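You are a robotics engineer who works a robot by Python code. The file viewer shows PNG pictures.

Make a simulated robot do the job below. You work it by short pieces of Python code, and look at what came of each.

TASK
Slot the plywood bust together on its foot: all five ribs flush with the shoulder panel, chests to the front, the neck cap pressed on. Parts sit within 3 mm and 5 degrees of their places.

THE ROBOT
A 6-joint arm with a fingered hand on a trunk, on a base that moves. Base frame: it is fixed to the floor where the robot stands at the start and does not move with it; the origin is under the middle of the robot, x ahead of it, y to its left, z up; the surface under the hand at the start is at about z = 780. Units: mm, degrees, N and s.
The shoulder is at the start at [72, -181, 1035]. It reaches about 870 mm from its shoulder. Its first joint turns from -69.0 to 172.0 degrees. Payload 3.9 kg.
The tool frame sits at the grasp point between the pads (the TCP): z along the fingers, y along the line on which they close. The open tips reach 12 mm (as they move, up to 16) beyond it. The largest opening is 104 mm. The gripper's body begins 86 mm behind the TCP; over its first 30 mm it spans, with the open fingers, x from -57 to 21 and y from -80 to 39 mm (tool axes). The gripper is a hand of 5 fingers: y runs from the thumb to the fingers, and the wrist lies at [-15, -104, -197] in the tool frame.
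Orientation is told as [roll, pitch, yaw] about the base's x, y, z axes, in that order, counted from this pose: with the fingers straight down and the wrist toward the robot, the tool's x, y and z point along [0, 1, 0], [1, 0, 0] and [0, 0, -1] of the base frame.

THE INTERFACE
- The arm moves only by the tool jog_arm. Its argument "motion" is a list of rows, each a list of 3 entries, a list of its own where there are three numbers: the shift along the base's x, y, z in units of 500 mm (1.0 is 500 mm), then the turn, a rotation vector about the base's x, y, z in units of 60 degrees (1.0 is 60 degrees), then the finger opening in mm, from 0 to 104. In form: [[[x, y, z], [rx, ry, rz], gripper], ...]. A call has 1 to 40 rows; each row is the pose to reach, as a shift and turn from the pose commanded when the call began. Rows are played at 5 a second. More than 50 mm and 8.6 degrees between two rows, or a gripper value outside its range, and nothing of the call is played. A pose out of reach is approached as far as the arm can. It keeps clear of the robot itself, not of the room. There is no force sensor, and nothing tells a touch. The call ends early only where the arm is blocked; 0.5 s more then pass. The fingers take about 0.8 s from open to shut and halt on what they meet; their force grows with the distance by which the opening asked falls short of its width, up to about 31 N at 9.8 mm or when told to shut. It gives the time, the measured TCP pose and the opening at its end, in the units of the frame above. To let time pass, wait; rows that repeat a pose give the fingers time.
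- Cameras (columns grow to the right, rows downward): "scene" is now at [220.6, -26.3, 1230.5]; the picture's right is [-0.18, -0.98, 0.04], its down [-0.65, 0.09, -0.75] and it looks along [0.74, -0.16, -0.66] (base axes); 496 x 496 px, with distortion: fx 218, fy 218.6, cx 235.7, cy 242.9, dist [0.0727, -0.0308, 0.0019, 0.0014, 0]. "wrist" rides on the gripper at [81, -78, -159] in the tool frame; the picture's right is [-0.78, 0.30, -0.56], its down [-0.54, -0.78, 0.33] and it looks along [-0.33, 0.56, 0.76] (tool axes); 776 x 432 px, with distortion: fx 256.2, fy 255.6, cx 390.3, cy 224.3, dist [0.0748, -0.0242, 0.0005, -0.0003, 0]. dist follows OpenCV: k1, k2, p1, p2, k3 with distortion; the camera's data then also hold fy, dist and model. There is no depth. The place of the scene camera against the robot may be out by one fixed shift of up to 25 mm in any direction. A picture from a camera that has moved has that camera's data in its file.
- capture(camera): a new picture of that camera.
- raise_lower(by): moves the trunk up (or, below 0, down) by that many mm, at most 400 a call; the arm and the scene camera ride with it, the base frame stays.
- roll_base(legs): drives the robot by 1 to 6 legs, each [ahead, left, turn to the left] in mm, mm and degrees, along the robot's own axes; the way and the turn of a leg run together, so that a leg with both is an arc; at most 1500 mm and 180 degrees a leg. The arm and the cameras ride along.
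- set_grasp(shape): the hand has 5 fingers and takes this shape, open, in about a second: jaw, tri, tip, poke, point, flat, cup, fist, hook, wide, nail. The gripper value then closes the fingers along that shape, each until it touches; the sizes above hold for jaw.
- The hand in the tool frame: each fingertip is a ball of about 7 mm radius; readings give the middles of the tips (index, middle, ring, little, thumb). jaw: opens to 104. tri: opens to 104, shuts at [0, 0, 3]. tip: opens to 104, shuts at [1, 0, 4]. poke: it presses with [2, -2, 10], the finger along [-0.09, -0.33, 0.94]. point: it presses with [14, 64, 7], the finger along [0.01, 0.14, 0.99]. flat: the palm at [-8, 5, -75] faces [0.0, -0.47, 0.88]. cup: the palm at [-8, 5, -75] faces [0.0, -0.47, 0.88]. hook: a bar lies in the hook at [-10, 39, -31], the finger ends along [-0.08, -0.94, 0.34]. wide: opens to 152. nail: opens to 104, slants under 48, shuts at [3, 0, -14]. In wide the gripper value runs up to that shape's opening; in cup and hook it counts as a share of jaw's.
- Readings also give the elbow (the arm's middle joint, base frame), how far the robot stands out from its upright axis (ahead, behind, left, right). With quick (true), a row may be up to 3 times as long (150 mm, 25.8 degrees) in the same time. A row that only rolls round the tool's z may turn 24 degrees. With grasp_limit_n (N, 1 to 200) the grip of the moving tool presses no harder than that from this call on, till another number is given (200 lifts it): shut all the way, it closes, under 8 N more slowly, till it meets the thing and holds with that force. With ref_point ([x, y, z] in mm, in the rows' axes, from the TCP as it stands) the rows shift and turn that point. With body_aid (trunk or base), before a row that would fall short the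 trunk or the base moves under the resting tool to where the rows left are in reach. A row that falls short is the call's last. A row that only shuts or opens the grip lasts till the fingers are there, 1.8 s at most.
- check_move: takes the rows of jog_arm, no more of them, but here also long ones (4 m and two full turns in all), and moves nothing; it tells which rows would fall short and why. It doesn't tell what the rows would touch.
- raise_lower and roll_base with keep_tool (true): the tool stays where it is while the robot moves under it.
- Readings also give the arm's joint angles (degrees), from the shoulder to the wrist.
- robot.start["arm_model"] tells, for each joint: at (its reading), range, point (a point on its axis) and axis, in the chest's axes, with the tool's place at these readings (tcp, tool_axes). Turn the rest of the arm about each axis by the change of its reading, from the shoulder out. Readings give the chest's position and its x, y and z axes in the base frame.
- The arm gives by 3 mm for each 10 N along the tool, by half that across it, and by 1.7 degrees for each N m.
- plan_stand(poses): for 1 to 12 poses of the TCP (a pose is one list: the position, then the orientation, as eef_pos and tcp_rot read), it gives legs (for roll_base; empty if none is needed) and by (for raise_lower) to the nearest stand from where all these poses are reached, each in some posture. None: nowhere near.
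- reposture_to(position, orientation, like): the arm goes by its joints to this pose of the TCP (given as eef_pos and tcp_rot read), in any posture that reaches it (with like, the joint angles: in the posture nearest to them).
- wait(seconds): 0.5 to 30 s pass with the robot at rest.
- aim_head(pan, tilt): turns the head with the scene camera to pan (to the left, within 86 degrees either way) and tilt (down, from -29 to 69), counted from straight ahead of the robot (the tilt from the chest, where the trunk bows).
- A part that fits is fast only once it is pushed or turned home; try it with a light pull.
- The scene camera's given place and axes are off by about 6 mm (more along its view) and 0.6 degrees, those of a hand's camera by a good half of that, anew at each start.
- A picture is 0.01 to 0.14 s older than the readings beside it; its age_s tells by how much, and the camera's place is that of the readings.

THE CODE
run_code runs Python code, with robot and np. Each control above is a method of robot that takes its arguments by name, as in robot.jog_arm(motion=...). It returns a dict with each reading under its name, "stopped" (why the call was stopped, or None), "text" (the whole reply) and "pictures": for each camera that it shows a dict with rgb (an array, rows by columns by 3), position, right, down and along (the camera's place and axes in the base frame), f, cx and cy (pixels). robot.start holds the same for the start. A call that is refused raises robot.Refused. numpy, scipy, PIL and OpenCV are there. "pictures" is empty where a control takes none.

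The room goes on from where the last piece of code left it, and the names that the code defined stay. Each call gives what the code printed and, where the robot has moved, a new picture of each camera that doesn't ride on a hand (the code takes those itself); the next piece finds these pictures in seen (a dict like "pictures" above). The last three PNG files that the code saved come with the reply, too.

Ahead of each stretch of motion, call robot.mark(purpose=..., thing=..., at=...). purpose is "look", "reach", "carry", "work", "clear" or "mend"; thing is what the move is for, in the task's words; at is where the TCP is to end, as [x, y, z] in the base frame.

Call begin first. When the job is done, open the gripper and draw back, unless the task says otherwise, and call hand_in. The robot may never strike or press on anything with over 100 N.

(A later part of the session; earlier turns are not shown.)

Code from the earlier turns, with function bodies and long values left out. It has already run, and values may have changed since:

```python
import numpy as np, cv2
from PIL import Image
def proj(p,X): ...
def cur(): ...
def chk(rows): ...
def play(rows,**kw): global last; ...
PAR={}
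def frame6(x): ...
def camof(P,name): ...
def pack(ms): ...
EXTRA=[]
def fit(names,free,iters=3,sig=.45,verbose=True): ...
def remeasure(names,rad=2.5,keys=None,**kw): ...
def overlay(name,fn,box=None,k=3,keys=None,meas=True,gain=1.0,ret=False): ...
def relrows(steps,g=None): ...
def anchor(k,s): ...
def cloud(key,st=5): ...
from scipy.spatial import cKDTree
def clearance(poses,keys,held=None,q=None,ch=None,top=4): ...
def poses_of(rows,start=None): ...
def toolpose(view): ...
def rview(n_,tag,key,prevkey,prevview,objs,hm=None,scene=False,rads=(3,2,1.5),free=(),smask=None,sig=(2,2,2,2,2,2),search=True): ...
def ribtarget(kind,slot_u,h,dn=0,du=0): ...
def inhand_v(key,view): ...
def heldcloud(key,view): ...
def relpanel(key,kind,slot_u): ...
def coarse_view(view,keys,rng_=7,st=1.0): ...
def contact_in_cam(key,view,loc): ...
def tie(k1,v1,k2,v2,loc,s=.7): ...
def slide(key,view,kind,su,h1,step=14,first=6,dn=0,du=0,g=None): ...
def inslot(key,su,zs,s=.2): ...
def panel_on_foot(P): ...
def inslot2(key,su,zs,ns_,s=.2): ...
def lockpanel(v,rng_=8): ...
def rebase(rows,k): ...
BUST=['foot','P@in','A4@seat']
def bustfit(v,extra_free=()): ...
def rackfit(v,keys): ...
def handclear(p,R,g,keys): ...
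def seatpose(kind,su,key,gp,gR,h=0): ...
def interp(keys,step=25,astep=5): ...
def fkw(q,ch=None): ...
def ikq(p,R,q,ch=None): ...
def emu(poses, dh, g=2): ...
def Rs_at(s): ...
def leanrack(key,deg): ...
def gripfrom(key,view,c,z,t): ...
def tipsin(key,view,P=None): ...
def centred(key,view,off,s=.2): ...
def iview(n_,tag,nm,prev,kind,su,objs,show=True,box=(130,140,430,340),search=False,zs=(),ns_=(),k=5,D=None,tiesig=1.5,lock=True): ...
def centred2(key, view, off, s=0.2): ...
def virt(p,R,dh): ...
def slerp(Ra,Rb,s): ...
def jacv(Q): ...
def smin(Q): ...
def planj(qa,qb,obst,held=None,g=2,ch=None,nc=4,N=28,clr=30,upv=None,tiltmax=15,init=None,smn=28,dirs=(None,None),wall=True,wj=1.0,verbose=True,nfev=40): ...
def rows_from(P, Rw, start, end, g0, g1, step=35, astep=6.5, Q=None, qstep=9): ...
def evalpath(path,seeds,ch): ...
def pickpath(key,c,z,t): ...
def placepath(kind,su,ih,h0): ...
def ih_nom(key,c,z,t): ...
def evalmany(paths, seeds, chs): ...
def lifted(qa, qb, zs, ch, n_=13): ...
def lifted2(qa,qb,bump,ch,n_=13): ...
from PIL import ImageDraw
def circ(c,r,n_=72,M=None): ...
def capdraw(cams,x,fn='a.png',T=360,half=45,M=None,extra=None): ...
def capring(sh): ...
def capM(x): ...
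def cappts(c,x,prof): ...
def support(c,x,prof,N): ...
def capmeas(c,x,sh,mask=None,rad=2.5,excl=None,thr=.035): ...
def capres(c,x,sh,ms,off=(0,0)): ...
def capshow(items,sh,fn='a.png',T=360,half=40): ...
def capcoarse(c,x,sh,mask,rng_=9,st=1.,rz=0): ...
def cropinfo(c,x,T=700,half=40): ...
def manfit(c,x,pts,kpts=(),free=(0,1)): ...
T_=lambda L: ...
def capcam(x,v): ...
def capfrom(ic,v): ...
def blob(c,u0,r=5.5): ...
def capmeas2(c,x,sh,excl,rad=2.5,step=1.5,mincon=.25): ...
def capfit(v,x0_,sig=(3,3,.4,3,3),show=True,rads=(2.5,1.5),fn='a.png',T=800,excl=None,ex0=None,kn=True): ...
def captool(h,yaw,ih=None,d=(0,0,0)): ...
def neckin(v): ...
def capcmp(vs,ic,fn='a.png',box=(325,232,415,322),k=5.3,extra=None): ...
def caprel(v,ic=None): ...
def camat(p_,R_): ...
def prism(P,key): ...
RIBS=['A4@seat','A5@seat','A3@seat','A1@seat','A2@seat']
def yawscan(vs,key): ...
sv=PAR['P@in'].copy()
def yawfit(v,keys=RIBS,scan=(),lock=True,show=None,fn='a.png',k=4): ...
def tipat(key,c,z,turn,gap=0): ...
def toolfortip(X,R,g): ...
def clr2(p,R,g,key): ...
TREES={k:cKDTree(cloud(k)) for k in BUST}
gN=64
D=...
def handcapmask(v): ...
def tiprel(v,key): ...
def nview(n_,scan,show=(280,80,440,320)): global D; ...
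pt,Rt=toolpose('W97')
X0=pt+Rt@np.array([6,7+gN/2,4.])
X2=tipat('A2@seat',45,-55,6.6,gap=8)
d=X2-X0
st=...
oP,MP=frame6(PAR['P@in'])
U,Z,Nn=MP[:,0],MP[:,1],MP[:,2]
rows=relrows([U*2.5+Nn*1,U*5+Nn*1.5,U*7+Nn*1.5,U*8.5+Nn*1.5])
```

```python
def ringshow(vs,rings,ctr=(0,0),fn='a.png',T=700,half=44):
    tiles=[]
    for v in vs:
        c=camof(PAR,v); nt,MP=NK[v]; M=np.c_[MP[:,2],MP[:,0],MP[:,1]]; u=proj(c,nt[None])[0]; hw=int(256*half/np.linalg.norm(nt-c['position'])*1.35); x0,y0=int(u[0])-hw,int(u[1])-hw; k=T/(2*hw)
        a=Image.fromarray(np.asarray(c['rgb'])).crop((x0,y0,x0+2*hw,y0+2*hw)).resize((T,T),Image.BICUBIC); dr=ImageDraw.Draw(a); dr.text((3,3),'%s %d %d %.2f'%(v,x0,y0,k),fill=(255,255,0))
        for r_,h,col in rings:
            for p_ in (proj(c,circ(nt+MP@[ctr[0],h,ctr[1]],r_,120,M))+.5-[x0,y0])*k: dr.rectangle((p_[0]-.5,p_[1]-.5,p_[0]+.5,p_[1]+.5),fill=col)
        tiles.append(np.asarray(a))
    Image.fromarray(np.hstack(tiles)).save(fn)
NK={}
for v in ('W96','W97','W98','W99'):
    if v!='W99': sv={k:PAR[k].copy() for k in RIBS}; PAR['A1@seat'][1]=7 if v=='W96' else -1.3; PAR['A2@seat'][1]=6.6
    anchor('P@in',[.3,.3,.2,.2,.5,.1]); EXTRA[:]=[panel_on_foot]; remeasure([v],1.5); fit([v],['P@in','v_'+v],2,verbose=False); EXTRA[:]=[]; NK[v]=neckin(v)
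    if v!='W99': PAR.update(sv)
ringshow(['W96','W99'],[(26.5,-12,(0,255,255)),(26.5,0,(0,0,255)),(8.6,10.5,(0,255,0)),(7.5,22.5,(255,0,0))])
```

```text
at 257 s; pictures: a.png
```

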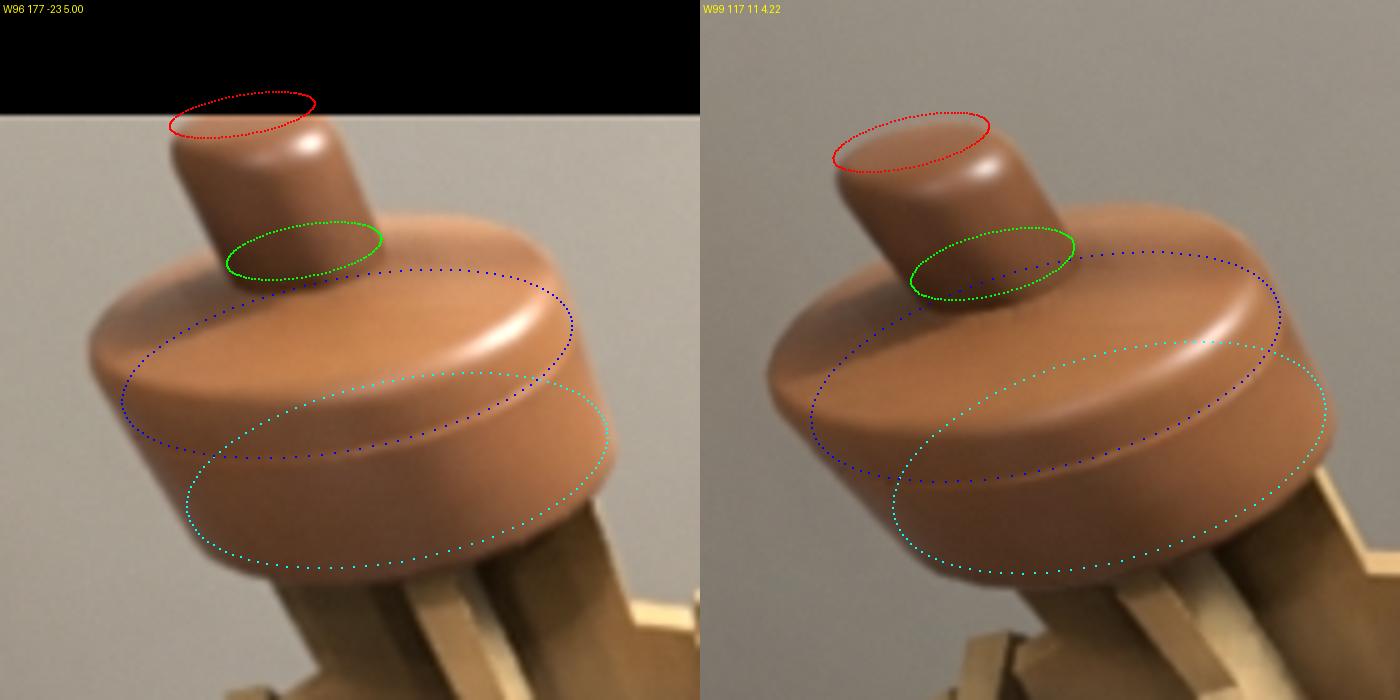

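```python
oP,MP=frame6(PAR['P@in']); U,Z,Nn=MP[:,0],MP[:,1],MP[:,2]
e=-U*62-Nn*62+Z*30
rows=relrows([-U*5-Nn*2,-U*16-Nn*12+Z*3,e*.52,e*.8,e*.95,e]); ok=chk(rows); clearance(poses_of(rows)[1:],BUST)
if ok:
    robot.mark(purpose='clear',thing='bust',at=[round(float(a)) for a in cur()[0]+e]); play(rows)
    nview(100,[],None); Image.fromarray(D['W']['rgb']).save('a.png'); overlay('W100','b.png',(60,40,400,380),3,gain=1.1)
    print('foot',PAR['foot'].round(1),'start',PAR['foot0'].round(1)); clearance([cur()+(64,)],BUST)
```

```text
rows 6 min margin 21.1 max dq 7.1 err 0.0 end [ 12.  37. 123.  21. -79.  80.]
every row is in reach
joint margin 21 [('A2@seat', (18.2, 'index', 0)), ('A1@seat', (44.5, 'thumb', 0)), ('P@in', (46.0, 'index', 0)), ('A3@seat', (61.6, 'thumb', 0))] q [ 12.  37. 123.  21. -79.  80.]
{'stopped': None, 'time': 259.5, 'eef_pos': [516.6, -54.3, 1037.0], 'tcp_rot': [40.0, -0.2, -41.9], 'finger_gap': 62.6, 'joint angles': [13.2, 35.5, 0.0, 122.8, 20.1, -80.2, 79.4], 'robot x, y, heading': [-46.9, 221.1, 7.1], 'chest position': [-68.2, 214.1, 1251.3], 'head pan, tilt': [-33.0, 36.0], 'trunk travel left (down, up)': [-356.0, 101.0]}
coarse view W100 [ 0.106 -1.     0.     2.   ]
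{'W100': (852, 0.23)}
A4@seat h -0.0 turn 0.8 (+-0.3) [ 0.4  0.2 -0.2]
A5@seat h 0.0 turn -0.1 (+-0.2) [0.3 0.1 0. ]
A3@seat h -1.0 turn -1.0 (+-0.2) [ 0.  -0.1  0.1]
A1@seat h -0.2 turn -1.4 (+-0.1) [ 0.1 -0.1  0. ]
A2@seat h -0.4 turn 0.8 (+-0.2) [-0.  -0.1  0.2]
P [673.9  59.5 839.3  -6.1  -1.5  -0.1] v [-0.2 -0.2  1.5 -0.1  0.   0.1]
foot [674.4  59.4  -6.  819.6] start [680.   55.9  -5.5 819.1]
joint margin 22 [('A2@seat', (84.0, 'index', 0)), ('P@in', (100.9, 'index', 0)), ('A1@seat', (108.5, 'index', 0)), ('A3@seat', (130.4, 'thumb', 0))] q [ 13.  36. 122.  21. -79.  80.]
at 260 s; pictures: scene, a.png, b.png
```

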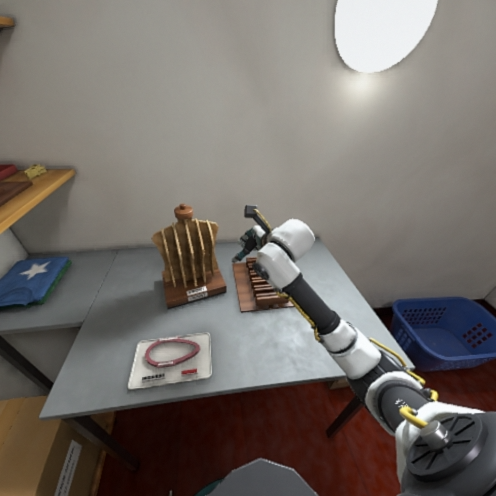

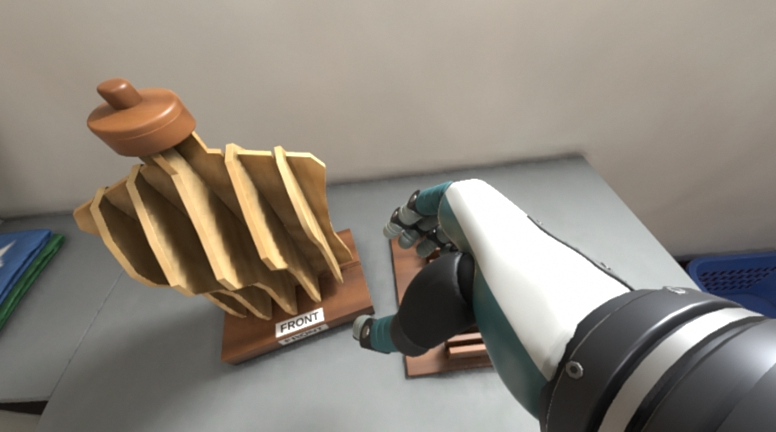

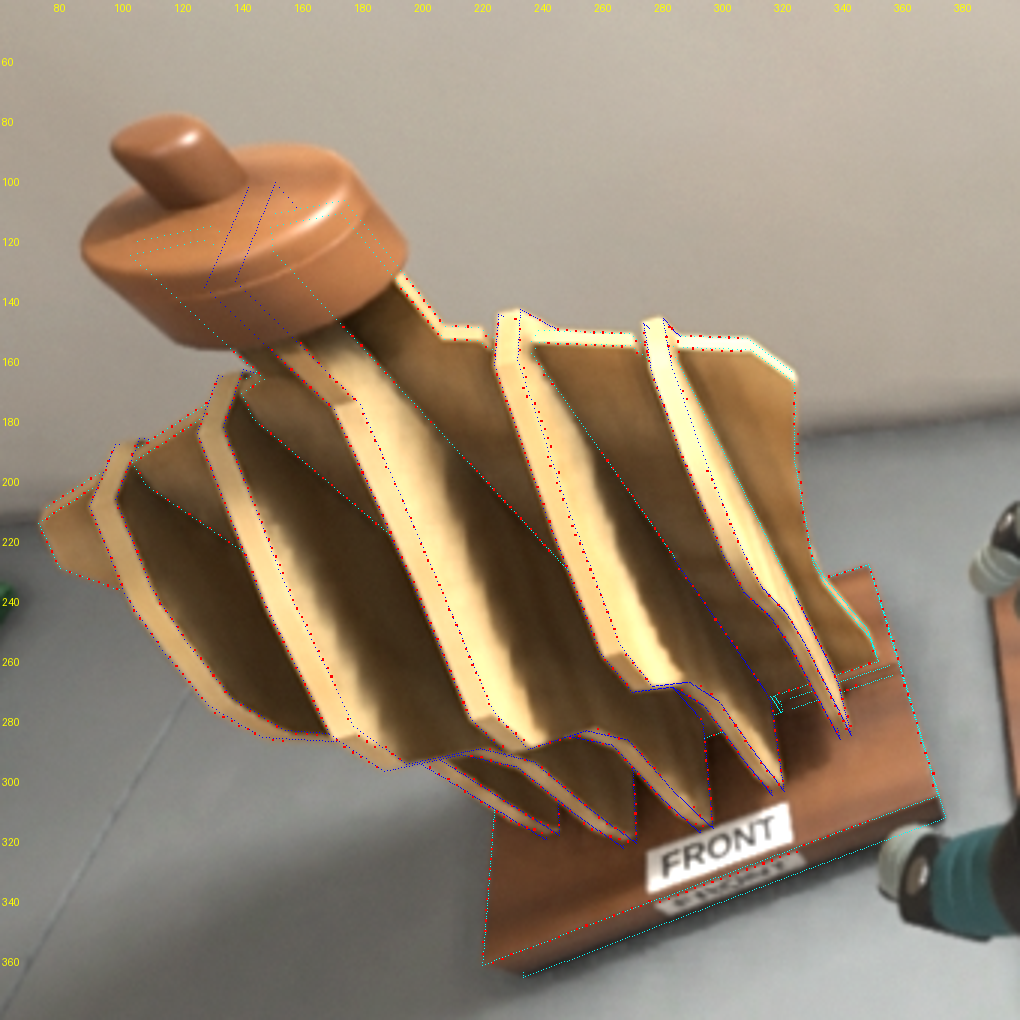

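Request:
hand_in()

```text
Handed in.
```

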